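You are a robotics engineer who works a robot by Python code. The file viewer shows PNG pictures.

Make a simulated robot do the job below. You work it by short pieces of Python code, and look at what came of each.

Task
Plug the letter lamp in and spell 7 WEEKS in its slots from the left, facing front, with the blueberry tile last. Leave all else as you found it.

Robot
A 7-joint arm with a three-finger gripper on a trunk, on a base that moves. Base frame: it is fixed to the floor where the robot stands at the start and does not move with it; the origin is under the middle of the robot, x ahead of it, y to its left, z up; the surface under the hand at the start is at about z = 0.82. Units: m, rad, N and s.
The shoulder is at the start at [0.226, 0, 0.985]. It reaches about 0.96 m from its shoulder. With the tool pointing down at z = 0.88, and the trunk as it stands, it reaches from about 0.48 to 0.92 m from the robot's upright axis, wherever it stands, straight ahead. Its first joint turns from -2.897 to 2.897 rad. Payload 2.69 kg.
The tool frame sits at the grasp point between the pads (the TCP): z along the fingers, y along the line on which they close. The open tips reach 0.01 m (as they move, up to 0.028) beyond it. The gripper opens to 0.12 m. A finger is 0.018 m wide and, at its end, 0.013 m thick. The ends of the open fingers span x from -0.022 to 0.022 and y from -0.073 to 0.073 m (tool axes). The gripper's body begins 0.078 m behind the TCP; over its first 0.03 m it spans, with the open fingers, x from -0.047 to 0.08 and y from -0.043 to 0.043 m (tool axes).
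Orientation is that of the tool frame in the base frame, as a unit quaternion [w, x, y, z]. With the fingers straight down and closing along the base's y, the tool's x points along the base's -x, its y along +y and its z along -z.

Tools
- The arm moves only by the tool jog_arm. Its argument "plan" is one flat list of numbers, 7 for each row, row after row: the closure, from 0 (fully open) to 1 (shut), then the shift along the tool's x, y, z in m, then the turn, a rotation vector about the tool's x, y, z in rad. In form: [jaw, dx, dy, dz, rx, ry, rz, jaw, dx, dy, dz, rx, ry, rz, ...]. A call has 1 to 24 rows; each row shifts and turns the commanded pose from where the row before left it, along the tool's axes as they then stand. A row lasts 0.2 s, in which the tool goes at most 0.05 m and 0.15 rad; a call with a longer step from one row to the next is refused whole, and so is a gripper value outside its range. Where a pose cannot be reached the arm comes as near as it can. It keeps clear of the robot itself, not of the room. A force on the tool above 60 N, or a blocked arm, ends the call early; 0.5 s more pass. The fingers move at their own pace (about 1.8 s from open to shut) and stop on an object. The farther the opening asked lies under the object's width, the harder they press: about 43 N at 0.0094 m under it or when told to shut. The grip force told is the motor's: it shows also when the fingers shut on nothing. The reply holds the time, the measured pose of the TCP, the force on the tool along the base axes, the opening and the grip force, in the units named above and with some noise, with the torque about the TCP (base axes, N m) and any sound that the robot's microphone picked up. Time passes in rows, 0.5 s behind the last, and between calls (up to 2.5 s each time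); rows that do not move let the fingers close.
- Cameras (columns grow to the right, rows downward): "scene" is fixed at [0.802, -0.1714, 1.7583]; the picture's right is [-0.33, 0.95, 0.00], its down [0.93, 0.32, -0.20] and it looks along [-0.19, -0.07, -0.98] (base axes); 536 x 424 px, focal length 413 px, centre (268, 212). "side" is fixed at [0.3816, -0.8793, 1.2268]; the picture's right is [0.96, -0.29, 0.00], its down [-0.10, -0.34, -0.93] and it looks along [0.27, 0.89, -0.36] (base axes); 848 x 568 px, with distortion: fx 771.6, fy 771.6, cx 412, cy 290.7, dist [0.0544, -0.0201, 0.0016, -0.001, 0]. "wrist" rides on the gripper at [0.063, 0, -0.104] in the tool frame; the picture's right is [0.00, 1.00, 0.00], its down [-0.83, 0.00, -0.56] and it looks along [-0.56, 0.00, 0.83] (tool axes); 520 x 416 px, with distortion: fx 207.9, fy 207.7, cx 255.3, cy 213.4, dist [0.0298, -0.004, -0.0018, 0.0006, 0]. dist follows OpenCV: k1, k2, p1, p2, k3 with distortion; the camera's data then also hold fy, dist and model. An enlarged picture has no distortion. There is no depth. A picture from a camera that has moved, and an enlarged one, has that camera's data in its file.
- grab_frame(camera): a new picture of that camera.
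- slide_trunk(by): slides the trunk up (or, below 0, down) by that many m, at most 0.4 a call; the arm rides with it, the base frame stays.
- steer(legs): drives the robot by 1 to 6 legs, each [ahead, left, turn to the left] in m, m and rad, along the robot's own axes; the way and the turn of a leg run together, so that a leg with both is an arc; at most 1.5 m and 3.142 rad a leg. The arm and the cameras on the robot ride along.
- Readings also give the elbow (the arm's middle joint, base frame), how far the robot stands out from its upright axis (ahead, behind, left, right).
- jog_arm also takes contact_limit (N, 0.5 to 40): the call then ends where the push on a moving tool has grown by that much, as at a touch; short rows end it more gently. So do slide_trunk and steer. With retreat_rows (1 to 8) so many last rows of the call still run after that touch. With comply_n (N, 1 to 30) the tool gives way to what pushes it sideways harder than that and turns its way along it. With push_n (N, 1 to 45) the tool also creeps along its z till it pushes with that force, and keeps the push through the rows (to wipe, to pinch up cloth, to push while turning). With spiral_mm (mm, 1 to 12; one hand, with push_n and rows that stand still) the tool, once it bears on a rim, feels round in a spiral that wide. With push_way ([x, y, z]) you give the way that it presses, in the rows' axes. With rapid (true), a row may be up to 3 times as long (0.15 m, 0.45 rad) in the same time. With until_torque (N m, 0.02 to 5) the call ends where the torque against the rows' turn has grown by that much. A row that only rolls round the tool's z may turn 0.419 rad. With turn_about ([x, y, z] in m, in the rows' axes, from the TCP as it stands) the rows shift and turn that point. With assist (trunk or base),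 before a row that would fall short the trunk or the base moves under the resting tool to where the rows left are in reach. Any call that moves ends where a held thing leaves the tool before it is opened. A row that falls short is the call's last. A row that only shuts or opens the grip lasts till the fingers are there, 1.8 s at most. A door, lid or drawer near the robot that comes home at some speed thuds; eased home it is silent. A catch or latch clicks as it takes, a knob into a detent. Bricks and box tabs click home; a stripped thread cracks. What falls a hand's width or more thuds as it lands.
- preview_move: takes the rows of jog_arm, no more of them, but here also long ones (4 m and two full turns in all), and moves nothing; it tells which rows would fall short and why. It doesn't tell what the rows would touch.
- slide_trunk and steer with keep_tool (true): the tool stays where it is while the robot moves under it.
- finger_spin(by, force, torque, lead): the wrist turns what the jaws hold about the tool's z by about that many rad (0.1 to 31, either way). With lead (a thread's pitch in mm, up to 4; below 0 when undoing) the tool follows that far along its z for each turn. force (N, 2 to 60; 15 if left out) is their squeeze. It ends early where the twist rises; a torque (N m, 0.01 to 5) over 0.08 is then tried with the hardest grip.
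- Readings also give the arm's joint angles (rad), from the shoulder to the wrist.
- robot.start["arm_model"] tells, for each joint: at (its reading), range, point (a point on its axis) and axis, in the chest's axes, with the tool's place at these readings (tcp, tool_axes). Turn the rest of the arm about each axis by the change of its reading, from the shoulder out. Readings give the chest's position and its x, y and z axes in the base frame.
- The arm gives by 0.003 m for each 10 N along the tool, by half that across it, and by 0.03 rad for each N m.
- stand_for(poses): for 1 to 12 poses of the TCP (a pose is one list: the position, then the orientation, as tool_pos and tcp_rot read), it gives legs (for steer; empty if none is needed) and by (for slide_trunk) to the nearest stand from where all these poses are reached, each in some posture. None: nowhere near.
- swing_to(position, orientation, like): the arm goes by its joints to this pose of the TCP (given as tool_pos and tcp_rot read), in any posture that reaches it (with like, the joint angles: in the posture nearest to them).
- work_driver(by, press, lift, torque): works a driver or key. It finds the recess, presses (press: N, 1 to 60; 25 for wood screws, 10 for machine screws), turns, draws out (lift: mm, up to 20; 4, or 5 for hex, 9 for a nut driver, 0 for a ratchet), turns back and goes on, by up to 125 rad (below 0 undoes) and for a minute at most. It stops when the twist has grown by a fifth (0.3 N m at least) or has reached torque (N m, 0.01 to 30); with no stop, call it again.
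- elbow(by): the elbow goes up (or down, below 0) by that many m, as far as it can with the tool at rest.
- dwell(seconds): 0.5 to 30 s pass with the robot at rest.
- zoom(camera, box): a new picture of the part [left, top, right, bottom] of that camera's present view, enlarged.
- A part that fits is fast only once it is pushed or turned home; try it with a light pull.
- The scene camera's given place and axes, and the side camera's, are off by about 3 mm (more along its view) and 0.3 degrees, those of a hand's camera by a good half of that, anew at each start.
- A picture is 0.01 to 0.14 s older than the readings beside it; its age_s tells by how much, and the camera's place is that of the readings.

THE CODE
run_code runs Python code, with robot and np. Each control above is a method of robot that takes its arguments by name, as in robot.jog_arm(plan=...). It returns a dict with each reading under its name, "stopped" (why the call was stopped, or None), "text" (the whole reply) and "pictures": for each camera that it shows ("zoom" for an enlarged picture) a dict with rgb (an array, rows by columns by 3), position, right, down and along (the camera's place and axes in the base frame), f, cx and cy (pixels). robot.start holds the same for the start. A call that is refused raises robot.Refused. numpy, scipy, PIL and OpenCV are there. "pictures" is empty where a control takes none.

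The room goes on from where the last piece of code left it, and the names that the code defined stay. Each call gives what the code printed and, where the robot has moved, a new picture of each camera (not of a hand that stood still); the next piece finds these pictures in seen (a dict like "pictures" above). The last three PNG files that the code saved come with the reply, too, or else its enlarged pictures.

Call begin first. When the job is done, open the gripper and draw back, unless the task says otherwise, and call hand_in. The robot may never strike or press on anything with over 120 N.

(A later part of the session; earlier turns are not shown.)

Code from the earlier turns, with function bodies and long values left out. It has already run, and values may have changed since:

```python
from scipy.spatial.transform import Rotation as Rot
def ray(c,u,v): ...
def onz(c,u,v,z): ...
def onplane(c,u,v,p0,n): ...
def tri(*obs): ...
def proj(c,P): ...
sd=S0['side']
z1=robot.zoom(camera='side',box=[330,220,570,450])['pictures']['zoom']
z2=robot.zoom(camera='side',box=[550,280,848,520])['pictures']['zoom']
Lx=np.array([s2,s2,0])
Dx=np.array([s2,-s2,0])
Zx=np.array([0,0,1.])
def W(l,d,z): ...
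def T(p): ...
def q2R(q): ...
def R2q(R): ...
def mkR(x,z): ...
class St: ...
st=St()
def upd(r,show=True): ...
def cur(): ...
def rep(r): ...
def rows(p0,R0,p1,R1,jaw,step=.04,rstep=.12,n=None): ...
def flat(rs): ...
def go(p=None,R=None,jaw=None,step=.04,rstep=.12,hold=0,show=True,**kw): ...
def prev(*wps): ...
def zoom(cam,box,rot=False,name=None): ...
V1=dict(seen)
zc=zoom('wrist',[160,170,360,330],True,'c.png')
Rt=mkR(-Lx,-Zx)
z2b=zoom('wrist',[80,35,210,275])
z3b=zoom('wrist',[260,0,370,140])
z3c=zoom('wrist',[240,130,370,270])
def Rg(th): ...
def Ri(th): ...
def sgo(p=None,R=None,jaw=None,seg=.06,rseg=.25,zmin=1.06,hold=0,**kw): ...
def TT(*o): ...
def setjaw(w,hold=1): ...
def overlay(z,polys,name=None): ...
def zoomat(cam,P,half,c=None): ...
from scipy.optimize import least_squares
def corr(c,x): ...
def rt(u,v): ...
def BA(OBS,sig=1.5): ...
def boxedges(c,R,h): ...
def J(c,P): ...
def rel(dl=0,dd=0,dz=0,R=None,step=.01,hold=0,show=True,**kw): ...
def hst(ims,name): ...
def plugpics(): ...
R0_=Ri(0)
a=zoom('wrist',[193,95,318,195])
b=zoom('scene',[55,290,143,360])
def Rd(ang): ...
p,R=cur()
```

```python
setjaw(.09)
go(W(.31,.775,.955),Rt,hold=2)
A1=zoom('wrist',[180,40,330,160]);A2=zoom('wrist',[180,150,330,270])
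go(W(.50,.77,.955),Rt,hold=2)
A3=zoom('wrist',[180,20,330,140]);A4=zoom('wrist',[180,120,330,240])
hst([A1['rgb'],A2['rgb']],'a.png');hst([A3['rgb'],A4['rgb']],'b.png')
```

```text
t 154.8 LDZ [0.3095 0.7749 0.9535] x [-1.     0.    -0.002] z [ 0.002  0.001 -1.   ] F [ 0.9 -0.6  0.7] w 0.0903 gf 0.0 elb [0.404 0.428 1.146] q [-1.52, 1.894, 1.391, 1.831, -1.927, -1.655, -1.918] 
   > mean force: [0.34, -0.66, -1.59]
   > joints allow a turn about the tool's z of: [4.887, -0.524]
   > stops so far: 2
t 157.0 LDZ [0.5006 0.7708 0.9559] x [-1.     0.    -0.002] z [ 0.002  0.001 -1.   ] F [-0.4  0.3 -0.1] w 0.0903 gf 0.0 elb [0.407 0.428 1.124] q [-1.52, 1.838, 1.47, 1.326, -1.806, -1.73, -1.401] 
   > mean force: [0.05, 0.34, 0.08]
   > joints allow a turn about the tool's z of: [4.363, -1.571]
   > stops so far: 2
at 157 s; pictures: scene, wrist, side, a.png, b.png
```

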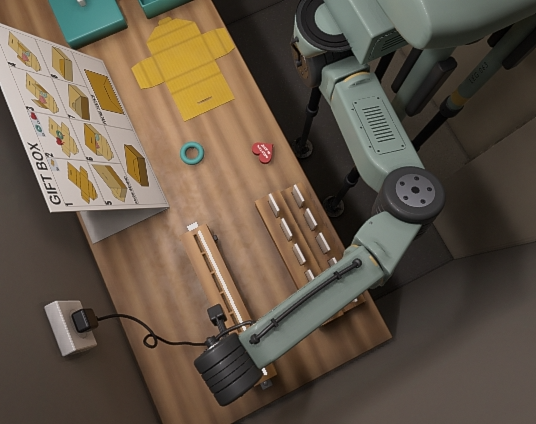

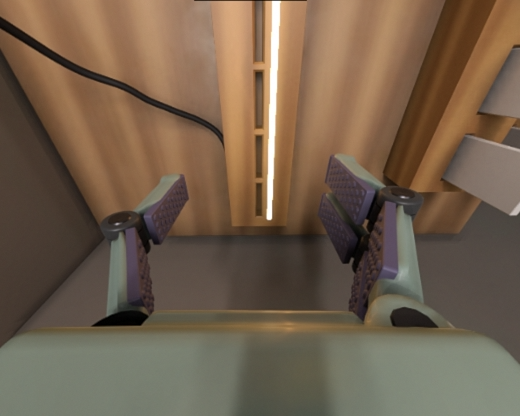

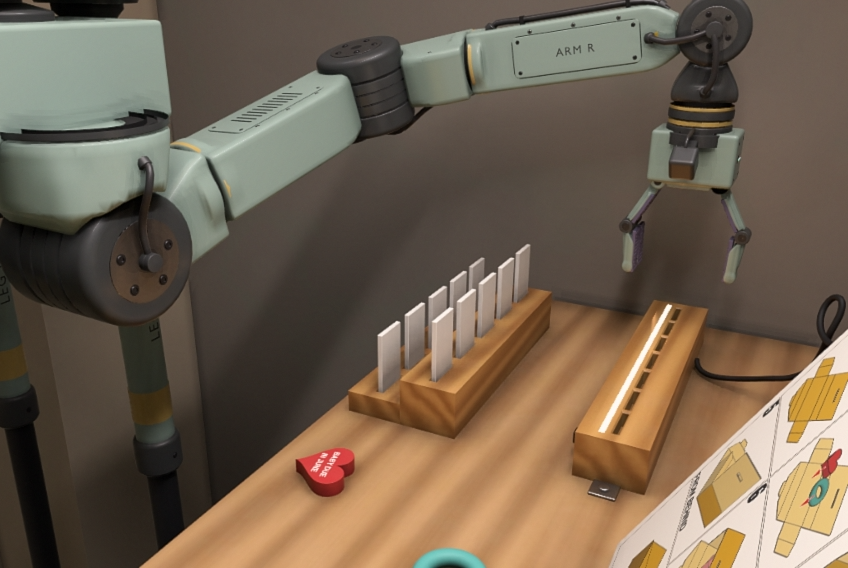

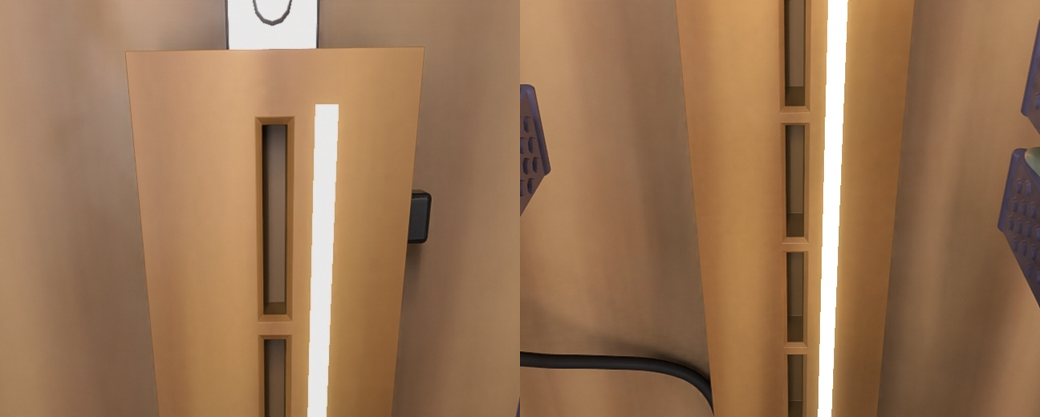

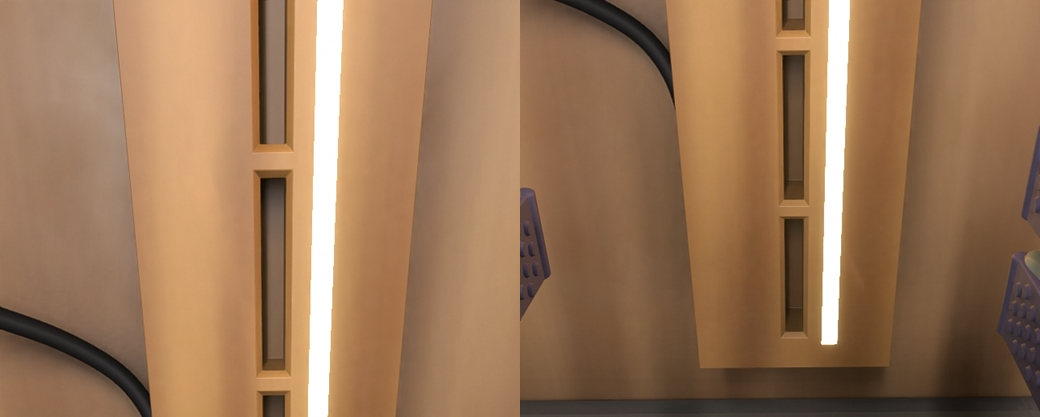

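```python
def lampP(x,k,e,s):
    # k slot 1..7 (0: body), e=+1 left end/-1 right end, s=+1 back/-1 front
    l0,d0,phi,zt,pit,a,b,hl,hw=x[:9]
    u=np.cos(phi)*Lx+np.sin(phi)*Dx;v=-np.sin(phi)*Lx+np.cos(phi)*Dx
    if k==0: return W(l0,d0,zt)+e*hl*u+s*hw*v
    return W(l0,d0,zt)+((4-k)*pit+e*a)*u+s*b*v
def pr(c,k,e,B,F): return [(c,k,e,1,*B),(c,k,e,-1,*F)]
LO=[]
LO+=[(0,o) for o in pr(A1,0,-1,(125,51),(424,46))+pr(A1,7,-1,(255,117),(294,116))+pr(A1,7,1,(258,321),(293,321))+pr(A1,6,-1,(258,336),(292,335))]
LO+=[(0,o) for o in pr(A2,6,1,(261,112),(290,112))+pr(A2,5,-1,(261,123),(290,123))+pr(A2,5,1,(263,243),(289,243))+pr(A2,4,-1,(263,251),(289,251))+pr(A2,4,1,(264,347),(287,347))]
LO+=[(1,o) for o in pr(A3,4,1,(252,152),(294,152))+pr(A3,3,-1,(253,170),(293,170))+pr(A3,3,1,(256,377),(291,377))+pr(A3,2,-1,(257,391),(291,391))]
LO+=[(1,o) for o in pr(A4,2,1,(259,205),(289,205))+pr(A4,1,-1,(259,217),(288,217))+pr(A4,1,1,(261,338),(287,338))+pr(A4,0,1,(180,367),(369,366))]
LO+=[(2,o) for o in pr(z3b,7,-1,(285,23),(312,23))+pr(z3b,7,1,(264,194),(289,194))+pr(z3b,6,-1,(261,208),(286,208))+pr(z3b,6,1,(244,343),(267,343))+pr(z3c,0,1,(175,397),(278,397))]
LO+=[(3,o) for o in pr(z2b,0,-1,(163,50),(252,50))]
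LO+=[(4,o) for o in pr(zc,0,-1,rt(431,58),rt(447,103))+pr(zc,0,1,rt(37,58),rt(21,105))]
LO+=[(5,o) for o in pr(z2,0,-1,(377,406),(200,365))+pr(z2,0,1,(515,69),(389,48))]
def fL(x):
    res=[];m=x[9:15];vs=x[15:].reshape(6,6)
    for vi,(c,k,e,s,u,v) in LO:
        cc=corr(corr(c,m),vs[vi]) if vi<5 else corr(c,vs[vi])
        res+=list((proj(cc,lampP(x,k,e,s))-[u,v])/1.2)
    res+=list(m[:3]/.003)+list(m[3:]/.0018)
    for i in range(5): res+=list(vs[i,:3]/.002)+list(vs[i,3:]/.0007)
    res+=list(vs[5,:3]/.005)+list(vs[5,3:]/.003)
    return np.array(res)
s=least_squares(fL,np.r_[.41,.77,-.02,.865,.046,.021,.004,.175,.032,np.zeros(42)],loss='soft_l1',x_scale=1e-3)
XL=s.x[:9].copy();print(XL,'mount',s.x[9:15],'rms',np.sqrt(np.mean(s.fun**2)));print(s.x[15:].reshape(6,6))
def slotc(k): return (lampP(XL,k,1,0)+lampP(XL,k,-1,0))/2
for k in range(1,8): print(k,T(slotc(k)))
go(W(.48,.72,1.0),Rt)
sgo(W(.34,.575,1.0),Rt,zmin=1.08,seg=.1,hold=2)
B1=zoom('wrist',[180,20,340,148]);B2=zoom('wrist',[180,140,340,268])
hst([B1['rgb'],B2['rgb']],'a.png')
```

```text
[ 0.4105  0.7696 -0.0177  0.8648  0.0469  0.0217  0.0044  0.1746  0.0317] mount [-0.0002 -0.0036 -0.0009  0.0012  0.0002 -0.0001] rms 0.4894743036278271
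[[ 0.0006 -0.0006  0.0027  0.0003 -0.0005 -0.0002]
 [ 0.0005  0.0006 -0.      0.0004 -0.0001  0.    ]
 [ 0.001  -0.001  -0.0007 -0.0006  0.0001  0.0003]
 [-0.0007  0.0003 -0.0004 -0.      0.0002  0.0002]
 [-0.0019 -0.0004 -0.001   0.      0.0003 -0.0003]
 [-0.0032  0.0001  0.0023  0.0017  0.0006 -0.    ]]
1 [0.5512 0.7671 0.8648]
2 [0.5043 0.7679 0.8648]
3 [0.4574 0.7687 0.8648]
4 [0.4105 0.7696 0.8648]
5 [0.3636 0.7704 0.8648]
6 [0.3166 0.7712 0.8648]
7 [0.2697 0.7721 0.8648]
t 157.9 LDZ [0.4789 0.7198 1.0005] x [-1.     0.     0.001] z [-0.001  0.002 -1.   ] F [ 0.9  0.1 -0.5] w 0.0903 gf 0.0 elb [0.402 0.379 1.15 ] q [-1.667, 1.895, 1.375, 1.484, -1.885, -1.784, -1.445] 
   > joints allow a turn about the tool's z of: [4.363, -0.698]
   > stops so far: 2
t 161.0 LDZ [0.3414 0.5746 1.    ] x [-1.     0.     0.001] z [-0.001 -0.003 -1.   ] F [-0.1 -0.   0.5] w 0.0903 gf 0.1 elb [0.38  0.233 1.118] q [-2.077, 1.782, 1.056, 2.166, -2.051, -1.855, -1.778] 
   > mean force: [-1.08, -0.04, 0.16]
   > joints allow a turn about the tool's z of: [4.712, 0.0]
   > stops so far: 2
   lowest elbow 1.1184
at 161 s; pictures: scene, wrist, side, a.png
```

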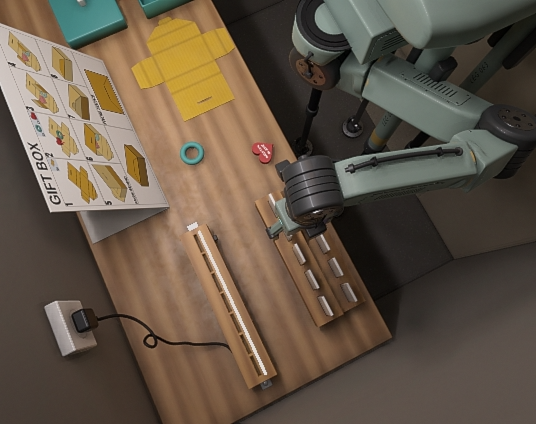

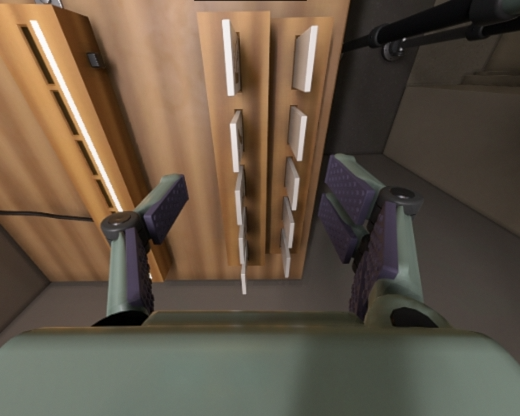

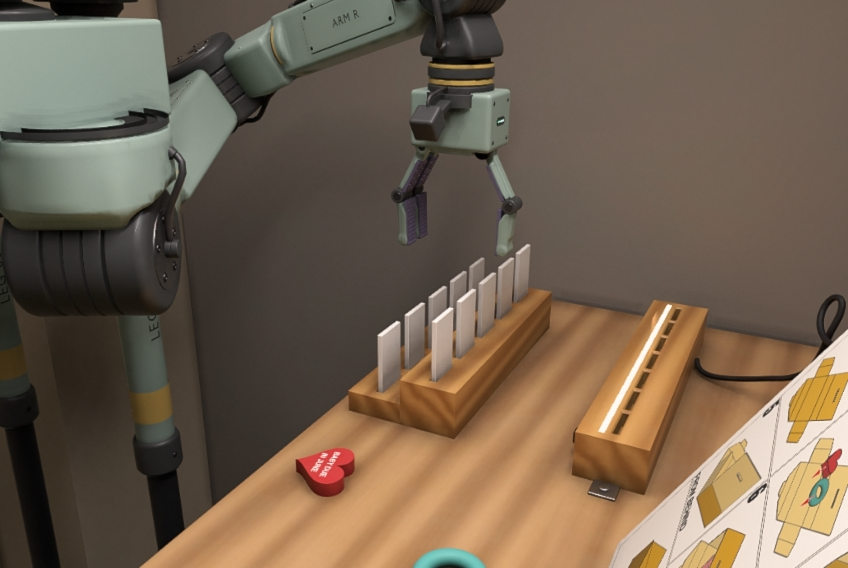

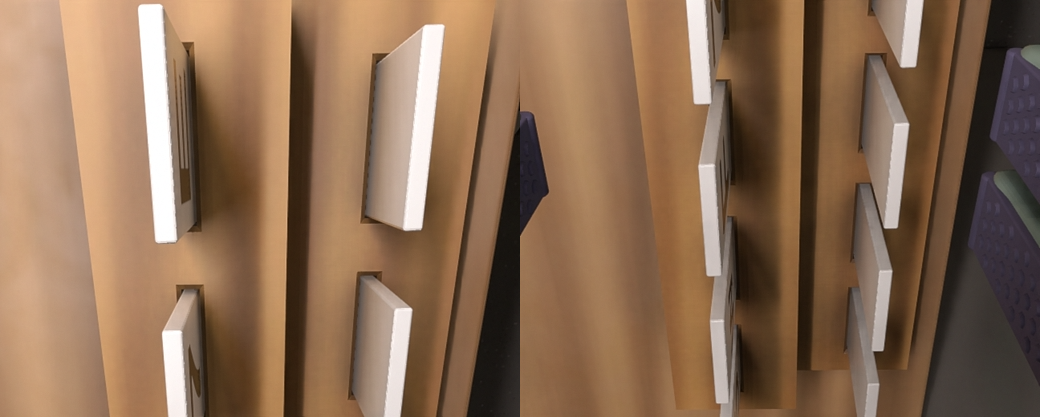

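```python
MNT=s.x[9:15].copy();SIDE=s.x[15:].reshape(6,6)[5].copy()
def tileP(x,row,c,e):
    l0,db,df,zb_,zf,pit,hw,phi=x[:8]
    ll=(3-c)*pit+e*hw
    return W(l0+ll,(db if row=='b' else df)+phi*ll,zb_ if row=='b' else zf)
RO=[]
def ad(vi,c,row,col,Rr=None,Ll=None):
    if Rr: RO.append((vi,c,row,col,-1,*Rr))
    if Ll: RO.append((vi,c,row,col,1,*Ll))
ad(0,B1,'b',5,(150,5),(166,242));ad(0,B1,'b',4,(172,332));ad(0,B1,'f',5,(434,26),(413,229));ad(0,B1,'f',4,(402,309))
ad(0,B2,'b',4,None,(182,103));ad(0,B2,'b',3,(188,166),(193,275));ad(0,B2,'b',2,(198,320),(201,403));ad(0,B2,'f',4,None,(389,66));ad(0,B2,'f',3,(381,124),(372,228));ad(0,B2,'f',2,(363,270),(359,351));ad(0,B2,'f',1,(351,384))
# front view: re-make the first enlargements' camera data from V1
def mkzoom(c,box,shape=(417,520)):
    return c
V1w=V1['wrist']
print(zc['f'],zc['cx'],zc['cy'],zc['rgb'].shape)
for col,(a,b,y) in {1:(15,90,167),2:(120,193,166),3:(223,295,165),4:(326,398,164),5:(428,500,163)}.items(): ad(1,zc,'b',col,rt(b,y),rt(a,y))
for col,(a,b,y) in {2:(115,190,281),3:(222,297,280),4:(329,403,279),5:(435,510,277)}.items(): ad(1,zc,'f',col,rt(b,y),rt(a,y))
for col,(a,b) in {5:((384,254),(428,220)),4:((446,205),(484,174)),3:((500,160),(535,132)),2:((549,121),(580,95)),1:((592,84),(620,62))}.items(): ad(2,z1,'b',col,a,b)
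for col,(a,b) in {5:((249,288),(296,254)),4:((315,237),(357,208)),3:((375,193),(412,166)),2:((428,153),(462,128)),1:((476,117),(506,95))}.items(): ad(2,z1,'f',col,a,b)
def fR(x):
    res=[];vs=x[8:].reshape(3,6)
    for vi,c,row,col,e,u,v in RO:
        cc=corr(corr(c,MNT if vi<2 else SIDE),vs[vi])
        res+=list((proj(cc,tileP(x,row,col,e))-[u,v])/1.5)
    for i in range(3): res+=list(vs[i,:3]/.002)+list(vs[i,3:]/.0008)
    return np.array(res)
s2r=least_squares(fR,np.r_[.39,.595,.545,.93,.9,.054,.019,0,np.zeros(18)],loss='soft_l1',x_scale=1e-3)
XR=s2r.x[:8].copy();print(XR,'rms',np.sqrt(np.mean(s2r.fun**2)));print(s2r.x[8:].reshape(3,6))
cS=corr(z1,SIDE)
print('rack top back',T(onplane(cS,384,402,tileP(XR,'b',5,-1),Lx)),'front',T(onplane(cS,251,429,tileP(XR,'f',5,-1),Lx)))
```

```text
544.4 248.0 113.5 (417, 520, 3)
[ 0.3869  0.5897  0.5295  0.9326  0.9056  0.0578  0.0198 -0.0163] rms 0.7283104427841963
[[-0.0004  0.0004  0.0021  0.0002 -0.     -0.0001]
 [-0.0011  0.0007  0.0007  0.0004  0.0006  0.0003]
 [-0.0003 -0.0004 -0.0004 -0.0006  0.0001 -0.0001]]
rack top back [0.2514 0.5937 0.8705] front [0.2514 0.5326 0.8428]
at 161 s; pictures: none, as the robot has not moved
```

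```python
phi=-0.0175
uL=np.cos(phi)*Lx+np.sin(phi)*Dx;vD=-np.sin(phi)*Lx+np.cos(phi)*Dx
Rk=mkR(-uL,-Zx)
def tilec(row,c): return tileP(XR,row,c,0)
CAMP=np.array([.063,0,-.104]);CAMR=np.c_[[0,1,0],[-.8305,0,-.557],[-.557,0,.8305]]
def toolcam(c):
    # camera expressed in the tool frame (nominal mount + fitted correction)
    d=dict(c);d['position']=CAMP.copy();d['right'],d['down'],d['along']=CAMR.T;return d
setjaw(.026)
t7=tilec('b',4)
go(t7+[0,0,.045],Rk,step=.02,hold=2)
go(t7+[0,0,.034],Rk,step=.02,hold=2)
C1=zoom('wrist',[205,120,305,200]);C2=zoomat('side',t7+[0,0,.0],45,sd)
p,R=cur()
overlay(C1,[([tileP(XR,'b',4,-1),tileP(XR,'b',4,1)],(255,0,0))],'a.png')
overlay(corr(C2,SIDE),[([tileP(XR,'b',4,-1),tileP(XR,'b',4,1)],(255,0,0)),([p+R@[-.022,0,.027],p+R@[.022,0,.027]],(0,255,0))],'b.png');
```

```text
t 163.3 LDZ [0.3276 0.5901 0.9802] x [-1.     0.009  0.002] z [-0.002 -0.001 -1.   ] F [-1.1 -0.4  0. ] w 0.0264 gf 0.1 elb [0.38  0.244 1.132] q [-2.061, 1.819, 1.134, 2.206, -2.039, -1.756, -1.815] 
   > mean force: [0.29, -0.51, -0.49]
   > joints allow a turn about the tool's z of: [4.887, -0.175]
   > stops so far: 2
t 164.0 LDZ [0.3296 0.5894 0.9647] x [-1.     0.025 -0.001] z [ 0.001  0.003 -1.   ] F [-0.3  0.4  0.6] w 0.0264 gf 0.1 elb [0.38  0.237 1.128] q [-2.072, 1.819, 1.162, 2.224, -2.016, -1.728, -1.822] 
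   > mean force: [0.17, -0.11, -0.45]
   > joints allow a turn about the tool's z of: [4.887, -0.175]
   > stops so far: 2
at 164 s; pictures: scene, wrist, side, a.png, b.png
```

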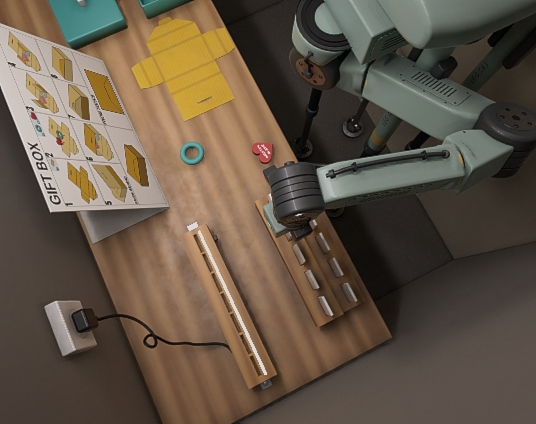

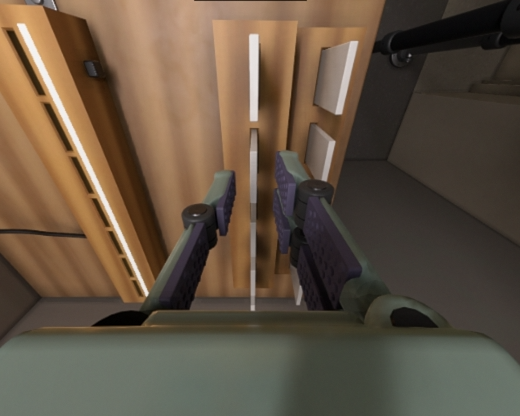

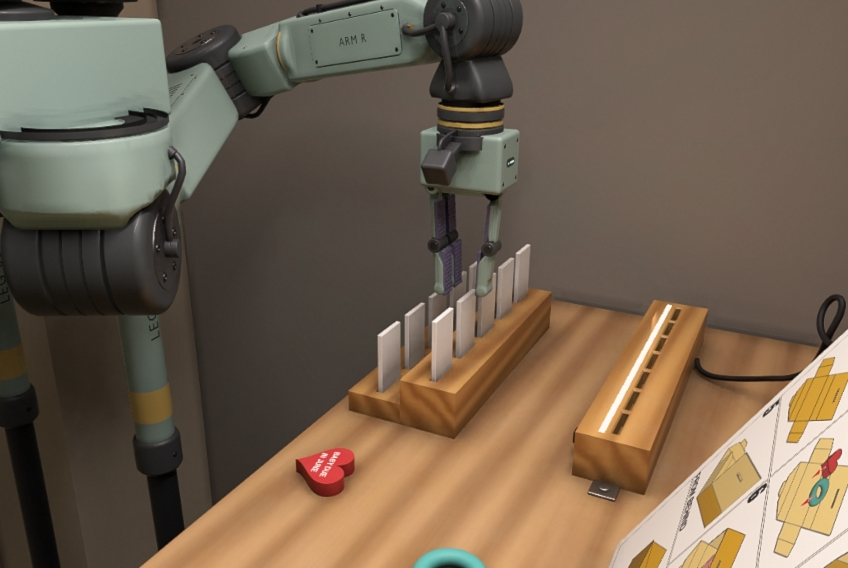

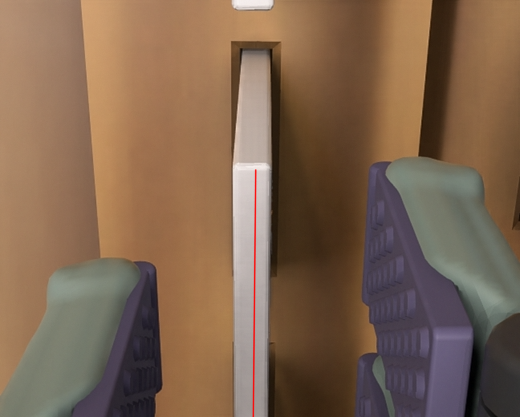

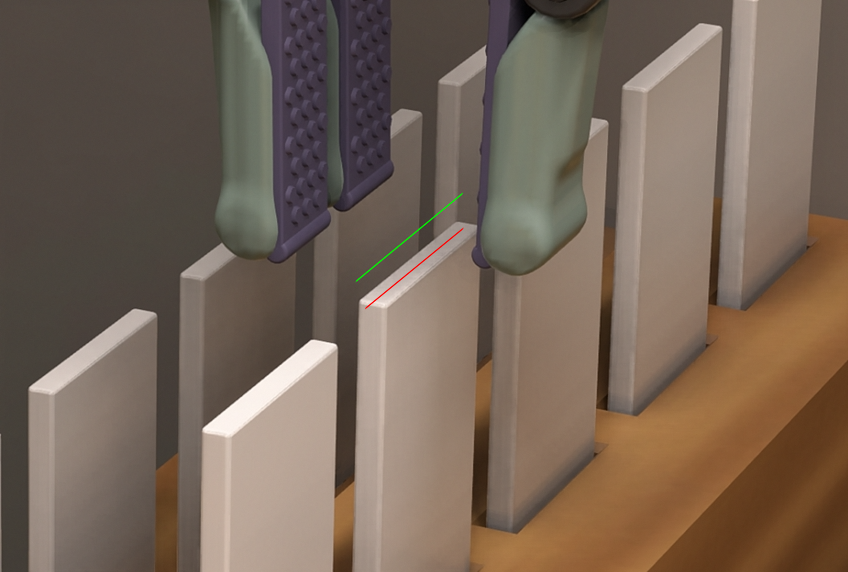

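```python
def relk(dl=0,dd=0,dz=0,step=.02,hold=0,rv=(0,0,0),show=True,**kw):
    # relative move along the lamp's axes, tool assumed at Rk: tool x=-l, y=-d, z=-z
    d=-np.array([dl,dd,dz],float);n=max(1,int(np.ceil(np.linalg.norm(d)/step)))
    rs=[[st.jaw,*(d/n),*(np.array(rv)/n)]]*n+[[st.jaw,0,0,0,0,0,0]]*hold
    return upd(robot.jog_arm(plan=flat(rs),**kw),show)
def intool(c,u,v,z): return onz(toolcam(c),u,v,z)
p,R=cur()
print(intool(C1,252,165,p[2]-.9326),intool(C1,256,48,p[2]-.869))
print('width',np.linalg.norm(onz(B1,150,5,.9326)-onz(B1,166,242,.9326)),np.linalg.norm(onz(B1,434,26,.9056)-onz(B1,413,229,.9056)))
relk(0,.0011,-.026,step=.007,rv=(0,0,-.005),contact_limit=4,hold=1)
C3=zoom('wrist',[205,120,305,200])
rep(setjaw(.010));rep(setjaw(0,hold=3))
C4=zoom('wrist',[205,120,305,200]);hst([C3['rgb'],C4['rgb']],'a.png')
```

```text
[ 0.0204 -0.0012  0.0321] [ 0.021  -0.001   0.0957]
width 0.03930050384615808 0.039080649323570894
t 165.4 LDZ [0.3303 0.5898 0.9389] x [-1.     0.025 -0.001] z [ 0.001  0.003 -1.   ] F [-0.4 -0.6 -0.5] w 0.0264 gf 0.1 elb [0.385 0.235 1.111] q [-2.072, 1.782, 1.218, 2.258, -1.958, -1.696, -1.834] 
   > joints allow a turn about the tool's z of: [4.887, -0.349]
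   > stops so far: 2
t 166.4 LDZ [0.3303 0.5898 0.9389] x [-1.     0.025 -0.001] z [ 0.001  0.003 -1.   ] F [ 0.1 -0.3 -0.2] w 0.0087 gf 0.0 elb [0.385 0.235 1.111] q [-2.072, 1.782, 1.218, 2.258, -1.958, -1.696, -1.834] 
   > mean force: [-0.1, -0.04, -0.12]
   > joints allow a turn about the tool's z of: [4.887, -0.349]
   > stops so far: 2
t 167.8 LDZ [0.3303 0.5898 0.9389] x [-1.     0.025 -0.001] z [ 0.001  0.003 -1.   ] F [ 0.2 -0.2  0.3] w 0.0052 gf 41.3 elb [0.385 0.235 1.111] q [-2.072, 1.782, 1.218, 2.258, -1.958, -1.696, -1.834] 
   > mean force: [-0.1, 0.09, -0.14]
   > joints allow a turn about the tool's z of: [4.887, -0.349]
   > stops so far: 2
at 168 s; pictures: scene, wrist, side, a.png
```

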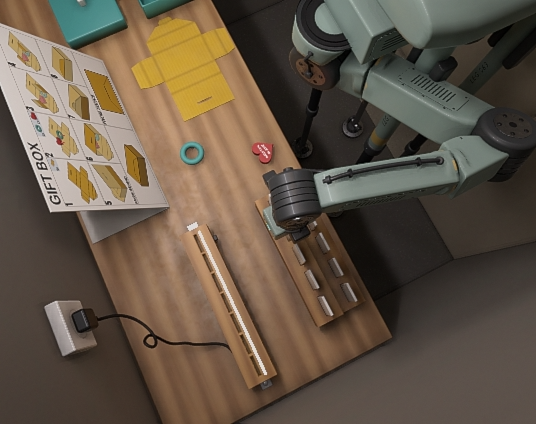

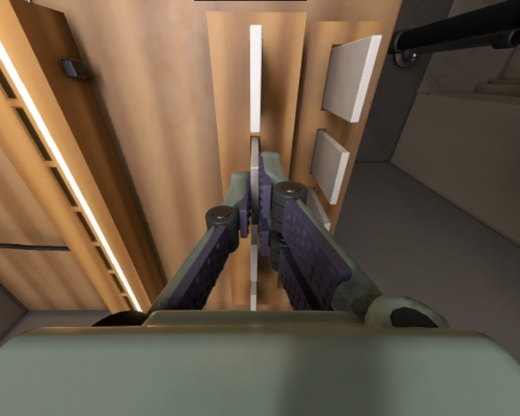

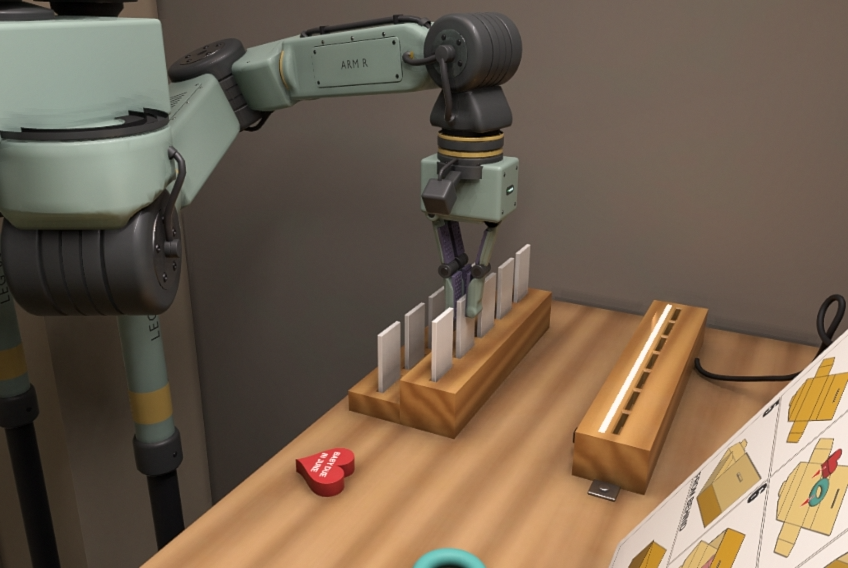

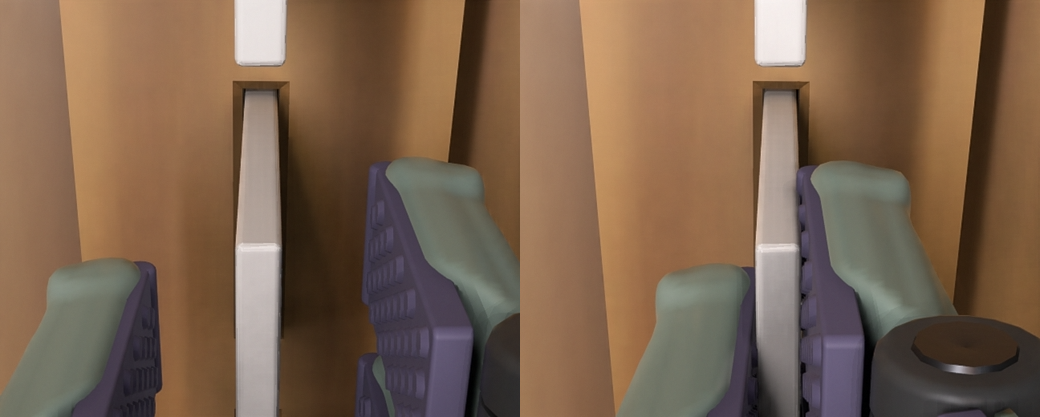

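```python
pg7=cur()[0]
relk(0,0,.03,step=.01,contact_limit=8)
relk(0,0,.075,step=.03,hold=1)
p,R=cur()
C5=zoom('wrist',[205,120,305,200]);C6=zoomat('side',p-[0,0,.045],70,sd)
```

```text
t 169.5 LDZ [0.3273 0.5905 0.9684] x [-1.     0.025 -0.001] z [ 0.001  0.003 -1.   ] F [ 0.6 -0.3 -1. ] w 0.0052 gf 41.6 elb [0.379 0.241 1.128] q [-2.063, 1.813, 1.152, 2.218, -2.019, -1.74, -1.829] 
   > joints allow a turn about the tool's z of: [4.887, -0.349]
   > stops so far: 2
t 171.2 LDZ [0.3304 0.589  1.0438] x [-1.     0.025 -0.001] z [ 0.001  0.003 -1.   ] F [-0.4  0.1 -0.2] w 0.0052 gf 41.7 elb [0.372 0.249 1.162] q [-2.049, 1.901, 1.018, 2.087, -2.149, -1.843, -1.801] 
   > joints allow a turn about the tool's z of: [4.887, 0.0]
   > stops so far: 2
at 171 s; pictures: scene, wrist, side, 245_zoom.png, 246_zoom.png
```

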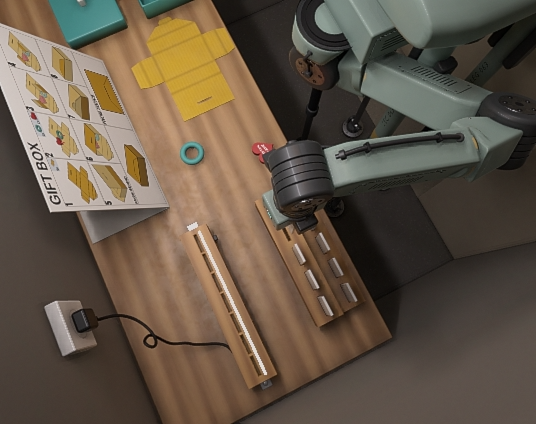

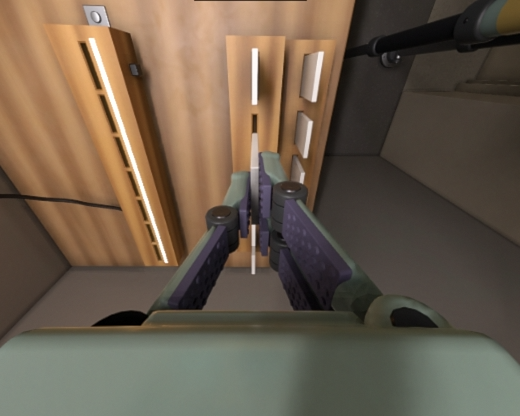

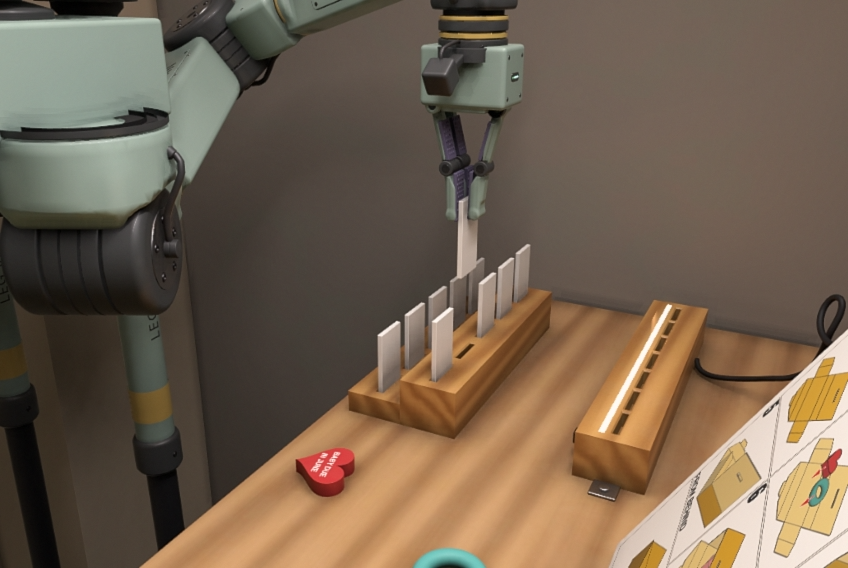

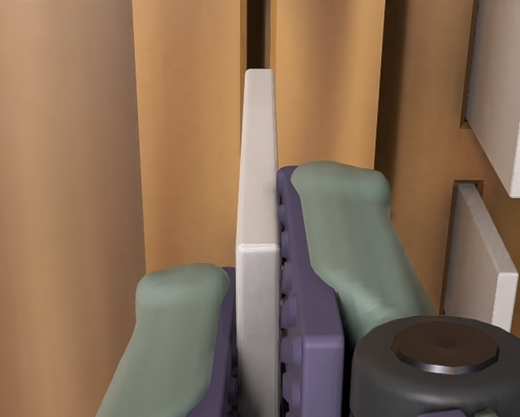

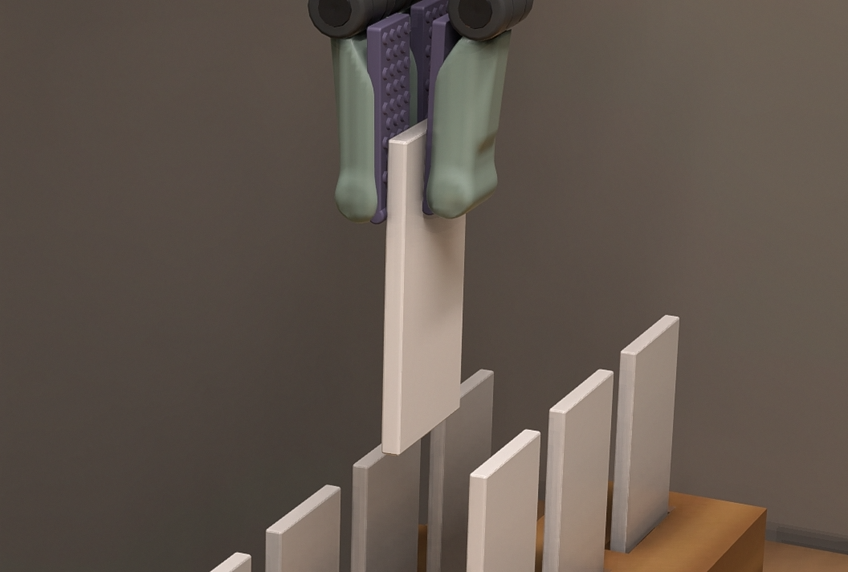

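```python
cS=corr(C6,SIDE)
a=onplane(cS,398,141,t7-.02*uL,uL);b=onplane(cS,391,453,t7-.02*uL,uL);print(T(a),T(b),a[2]-b[2],T(p))
zt_=p[2]-a[2];zb_=p[2]-b[2];print(zt_,zb_)
print('top',intool(C5,258,246,zt_),'bot',intool(C5,259,69,zb_))
s1=slotc(1)
go(np.r_[s1[:2],1.04],Rk,step=.03)
go(s1+[0,0,zb_+.008],Rk,step=.02,hold=2,contact_limit=4)
D1=zoom('wrist',[215,105,295,169]);D2=zoomat('side',s1+[0,0,.01],45,sd)
```

```text
[0.3091 0.5924 1.038 ] [0.3091 0.5923 0.9591] 0.07885442050275016 [0.3304 0.589  1.0438]
0.005842215326097744 0.0846966358288479
top [ 0.0199 -0.0004  0.0058] bot [ 0.02   -0.0004  0.0847]
t 173.7 LDZ [0.5515 0.7676 1.0388] x [-1.     0.025 -0.002] z [ 0.002  0.001 -1.   ] F [ 0.6 -0.4 -1.2] w 0.0052 gf 41.5 elb [0.388 0.464 1.16 ] q [-1.401, 1.923, 1.426, 0.955, -1.785, -1.885, -1.199] 
   > joints allow a turn about the tool's z of: [4.189, -1.745]
   > stops so far: 2
t 177.5 LDZ [0.5504 0.7669 0.9575] x [-1.     0.014 -0.001] z [ 0.001  0.003 -1.   ] F [-0.3 -0.1  0.1] w 0.0052 gf 41.5 elb [0.406 0.445 1.116] q [-1.475, 1.812, 1.459, 1.131, -1.744, -1.77, -1.262] 
   > mean force: [-0.14, 0.03, -0.41]
   > joints allow a turn about the tool's z of: [4.189, -1.745]
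   > stops so far: 2
at 178 s; pictures: scene, wrist, side, 250_zoom.png, 251_zoom.png
```

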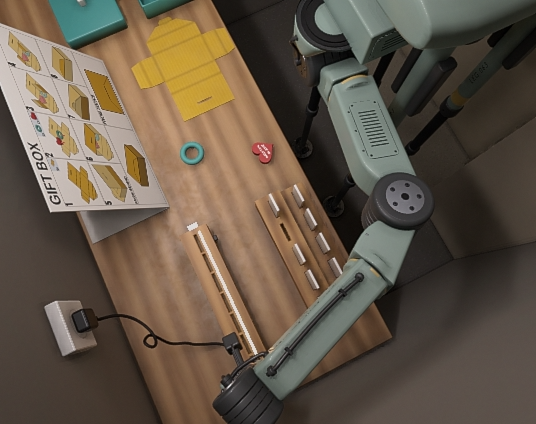

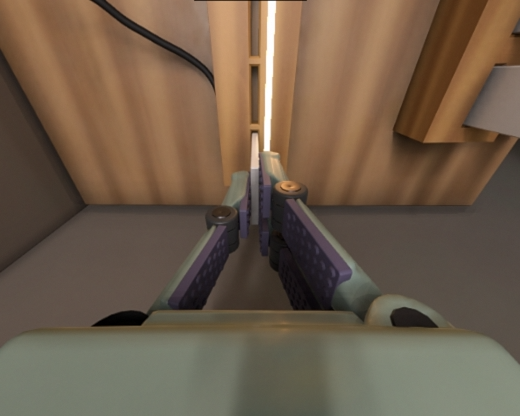

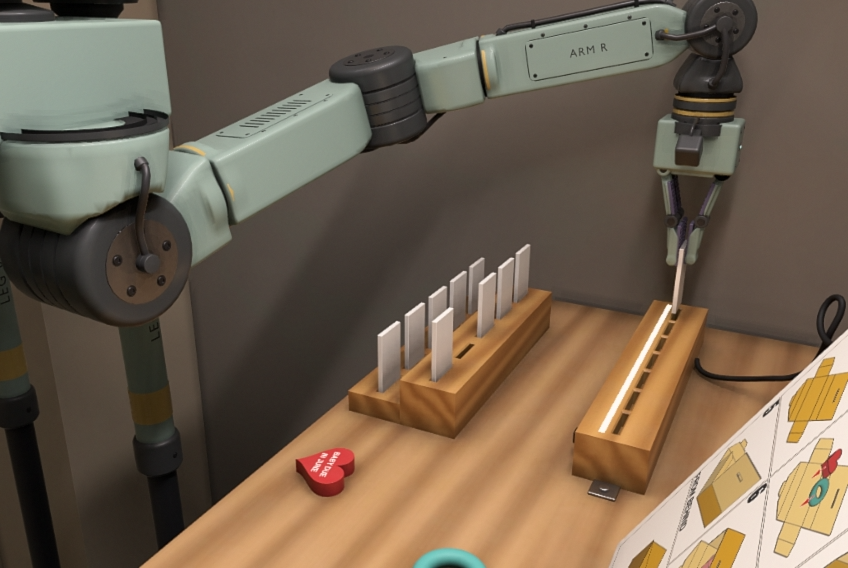

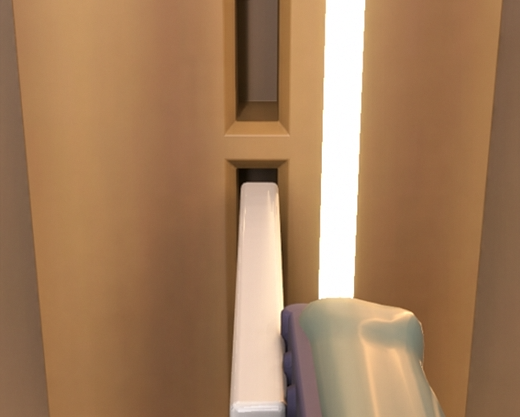

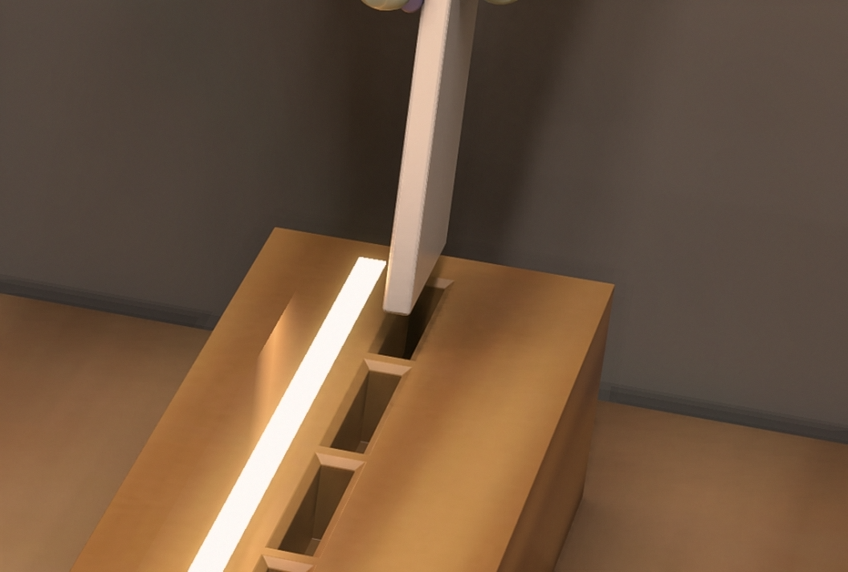

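```python
cS=corr(D2,SIDE)
a=onplane(cS,397,312,s1-.02*uL,uL);b=onplane(cS,387,357,s1-.0218*uL,uL);print(T(a),T(b));h=a[2]-b[2]
tb=intool(D1,259.5,183,zb_);se=intool(D1,257.5,160,zb_+h);print(tb,se)
dx=(se[0]-.0019)-tb[0];dy=se[1]-tb[1];print('tool shift',dx,dy,h)
relk(-dx,-dy,-(h-.003),step=.003)
r=relk(0,0,-.010,step=.002,contact_limit=4,hold=1)
D3=zoom('wrist',[215,105,295,169]);D4=zoomat('side',s1+[0,0,.01],45,sd)
```

```text
[0.5312 0.7668 0.8731] [0.5294 0.7664 0.8647]
[ 0.0199 -0.0003  0.0847] [ 0.021  -0.0006  0.0931]
tool shift -0.0007906102541007168 -0.0002877491564921222 0.008448782565764756
t 178.4 LDZ [0.5514 0.7681 0.9532] x [-1.     0.014 -0.002] z [ 0.002  0.001 -1.   ] F [-0.1 -0.8  0. ] w 0.0052 gf 41.5 elb [0.405 0.445 1.114] q [-1.475, 1.803, 1.461, 1.133, -1.737, -1.765, -1.262] 
   > joints allow a turn about the tool's z of: [4.189, -1.745]
   > stops so far: 2
t 179.7 LDZ [0.5517 0.7675 0.945 ] x [-1.     0.014 -0.002] z [ 0.002  0.001 -1.   ] F [ 0.   0.7 -0.4] w 0.0052 gf 41.6 elb [0.406 0.444 1.109] q [-1.48, 1.787, 1.464, 1.147, -1.726, -1.752, -1.269] 
   > joints allow a turn about the tool's z of: [4.189, -1.745]
   > stops so far: 2
at 180 s; pictures: scene, wrist, side, 255_zoom.png, 256_zoom.png
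```

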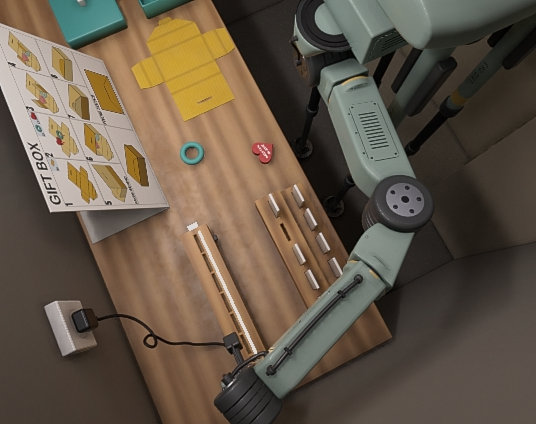

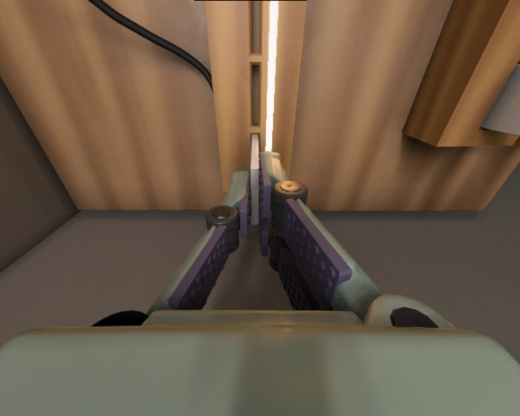

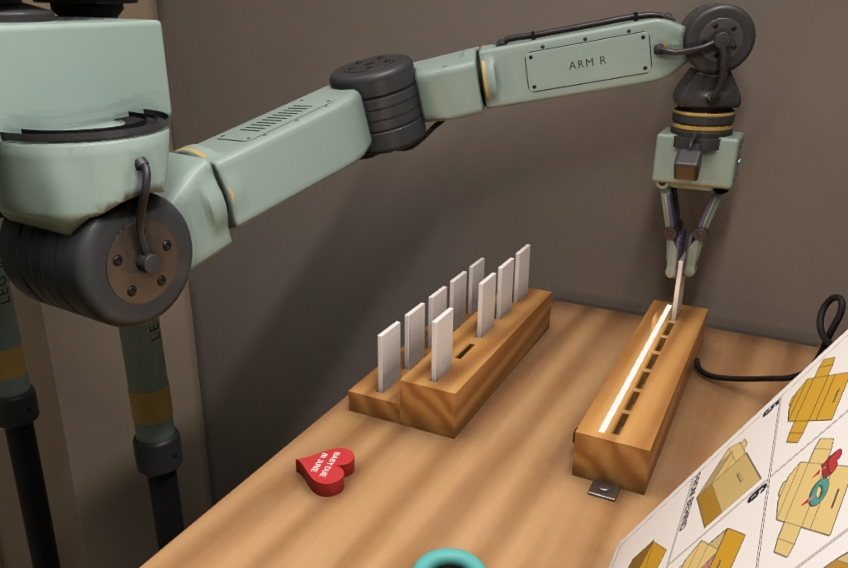

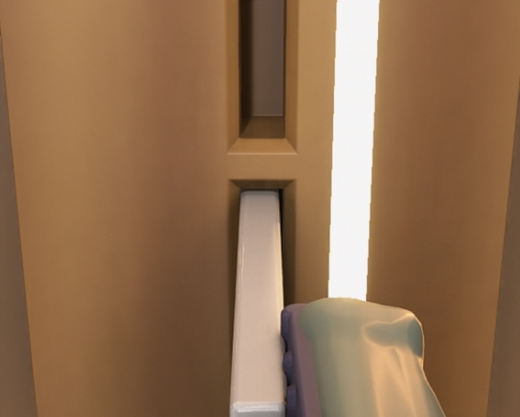

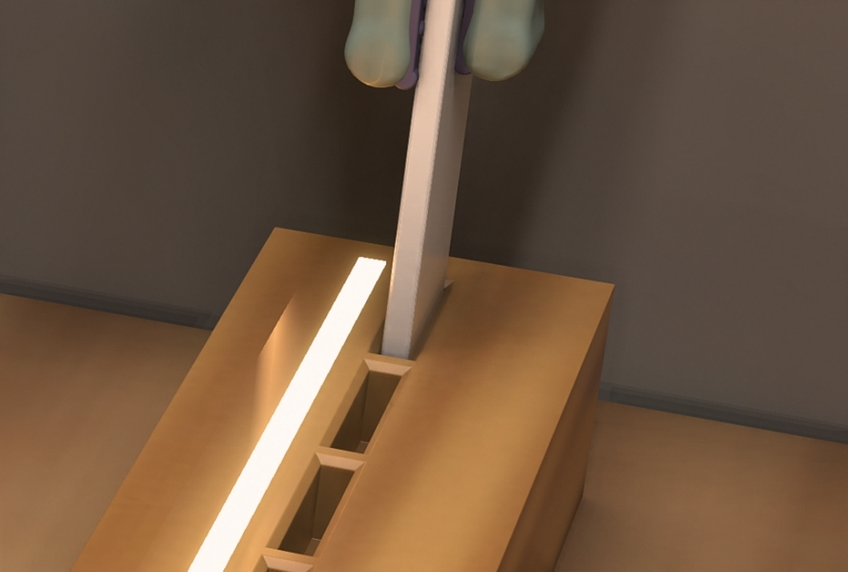

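```python
r=relk(0,0,-.020,step=.0015,contact_limit=4,hold=2)
D3=zoom('wrist',[215,105,295,169]);D4=zoomat('side',s1+[0,0,.03],45,sd)
```

```text
t 182.1 LDZ [0.5521 0.7671 0.9337] x [-1.     0.016 -0.001] z [ 0.001 -0.002 -1.   ] F [ 0.1 -1.3  0.8] w 0.0052 gf 41.6 elb [0.411 0.442 1.101] q [-1.484, 1.773, 1.466, 1.159, -1.714, -1.744, -1.274] STOP:stopped in row 9: the force on the tool changed by as much as was asked; the commanded pose now lies on the row's line, as far along as the tool got
   > joints allow a turn about the tool's z of: [4.189, -1.745]
   > stops so far: 2
   > stopped in row 9: the force on the tool changed by as much as was asked; the commanded pose now lies on the row's line, as far along as the tool got
at 182 s; pictures: scene, wrist, side, 259_zoom.png, 260_zoom.png
```

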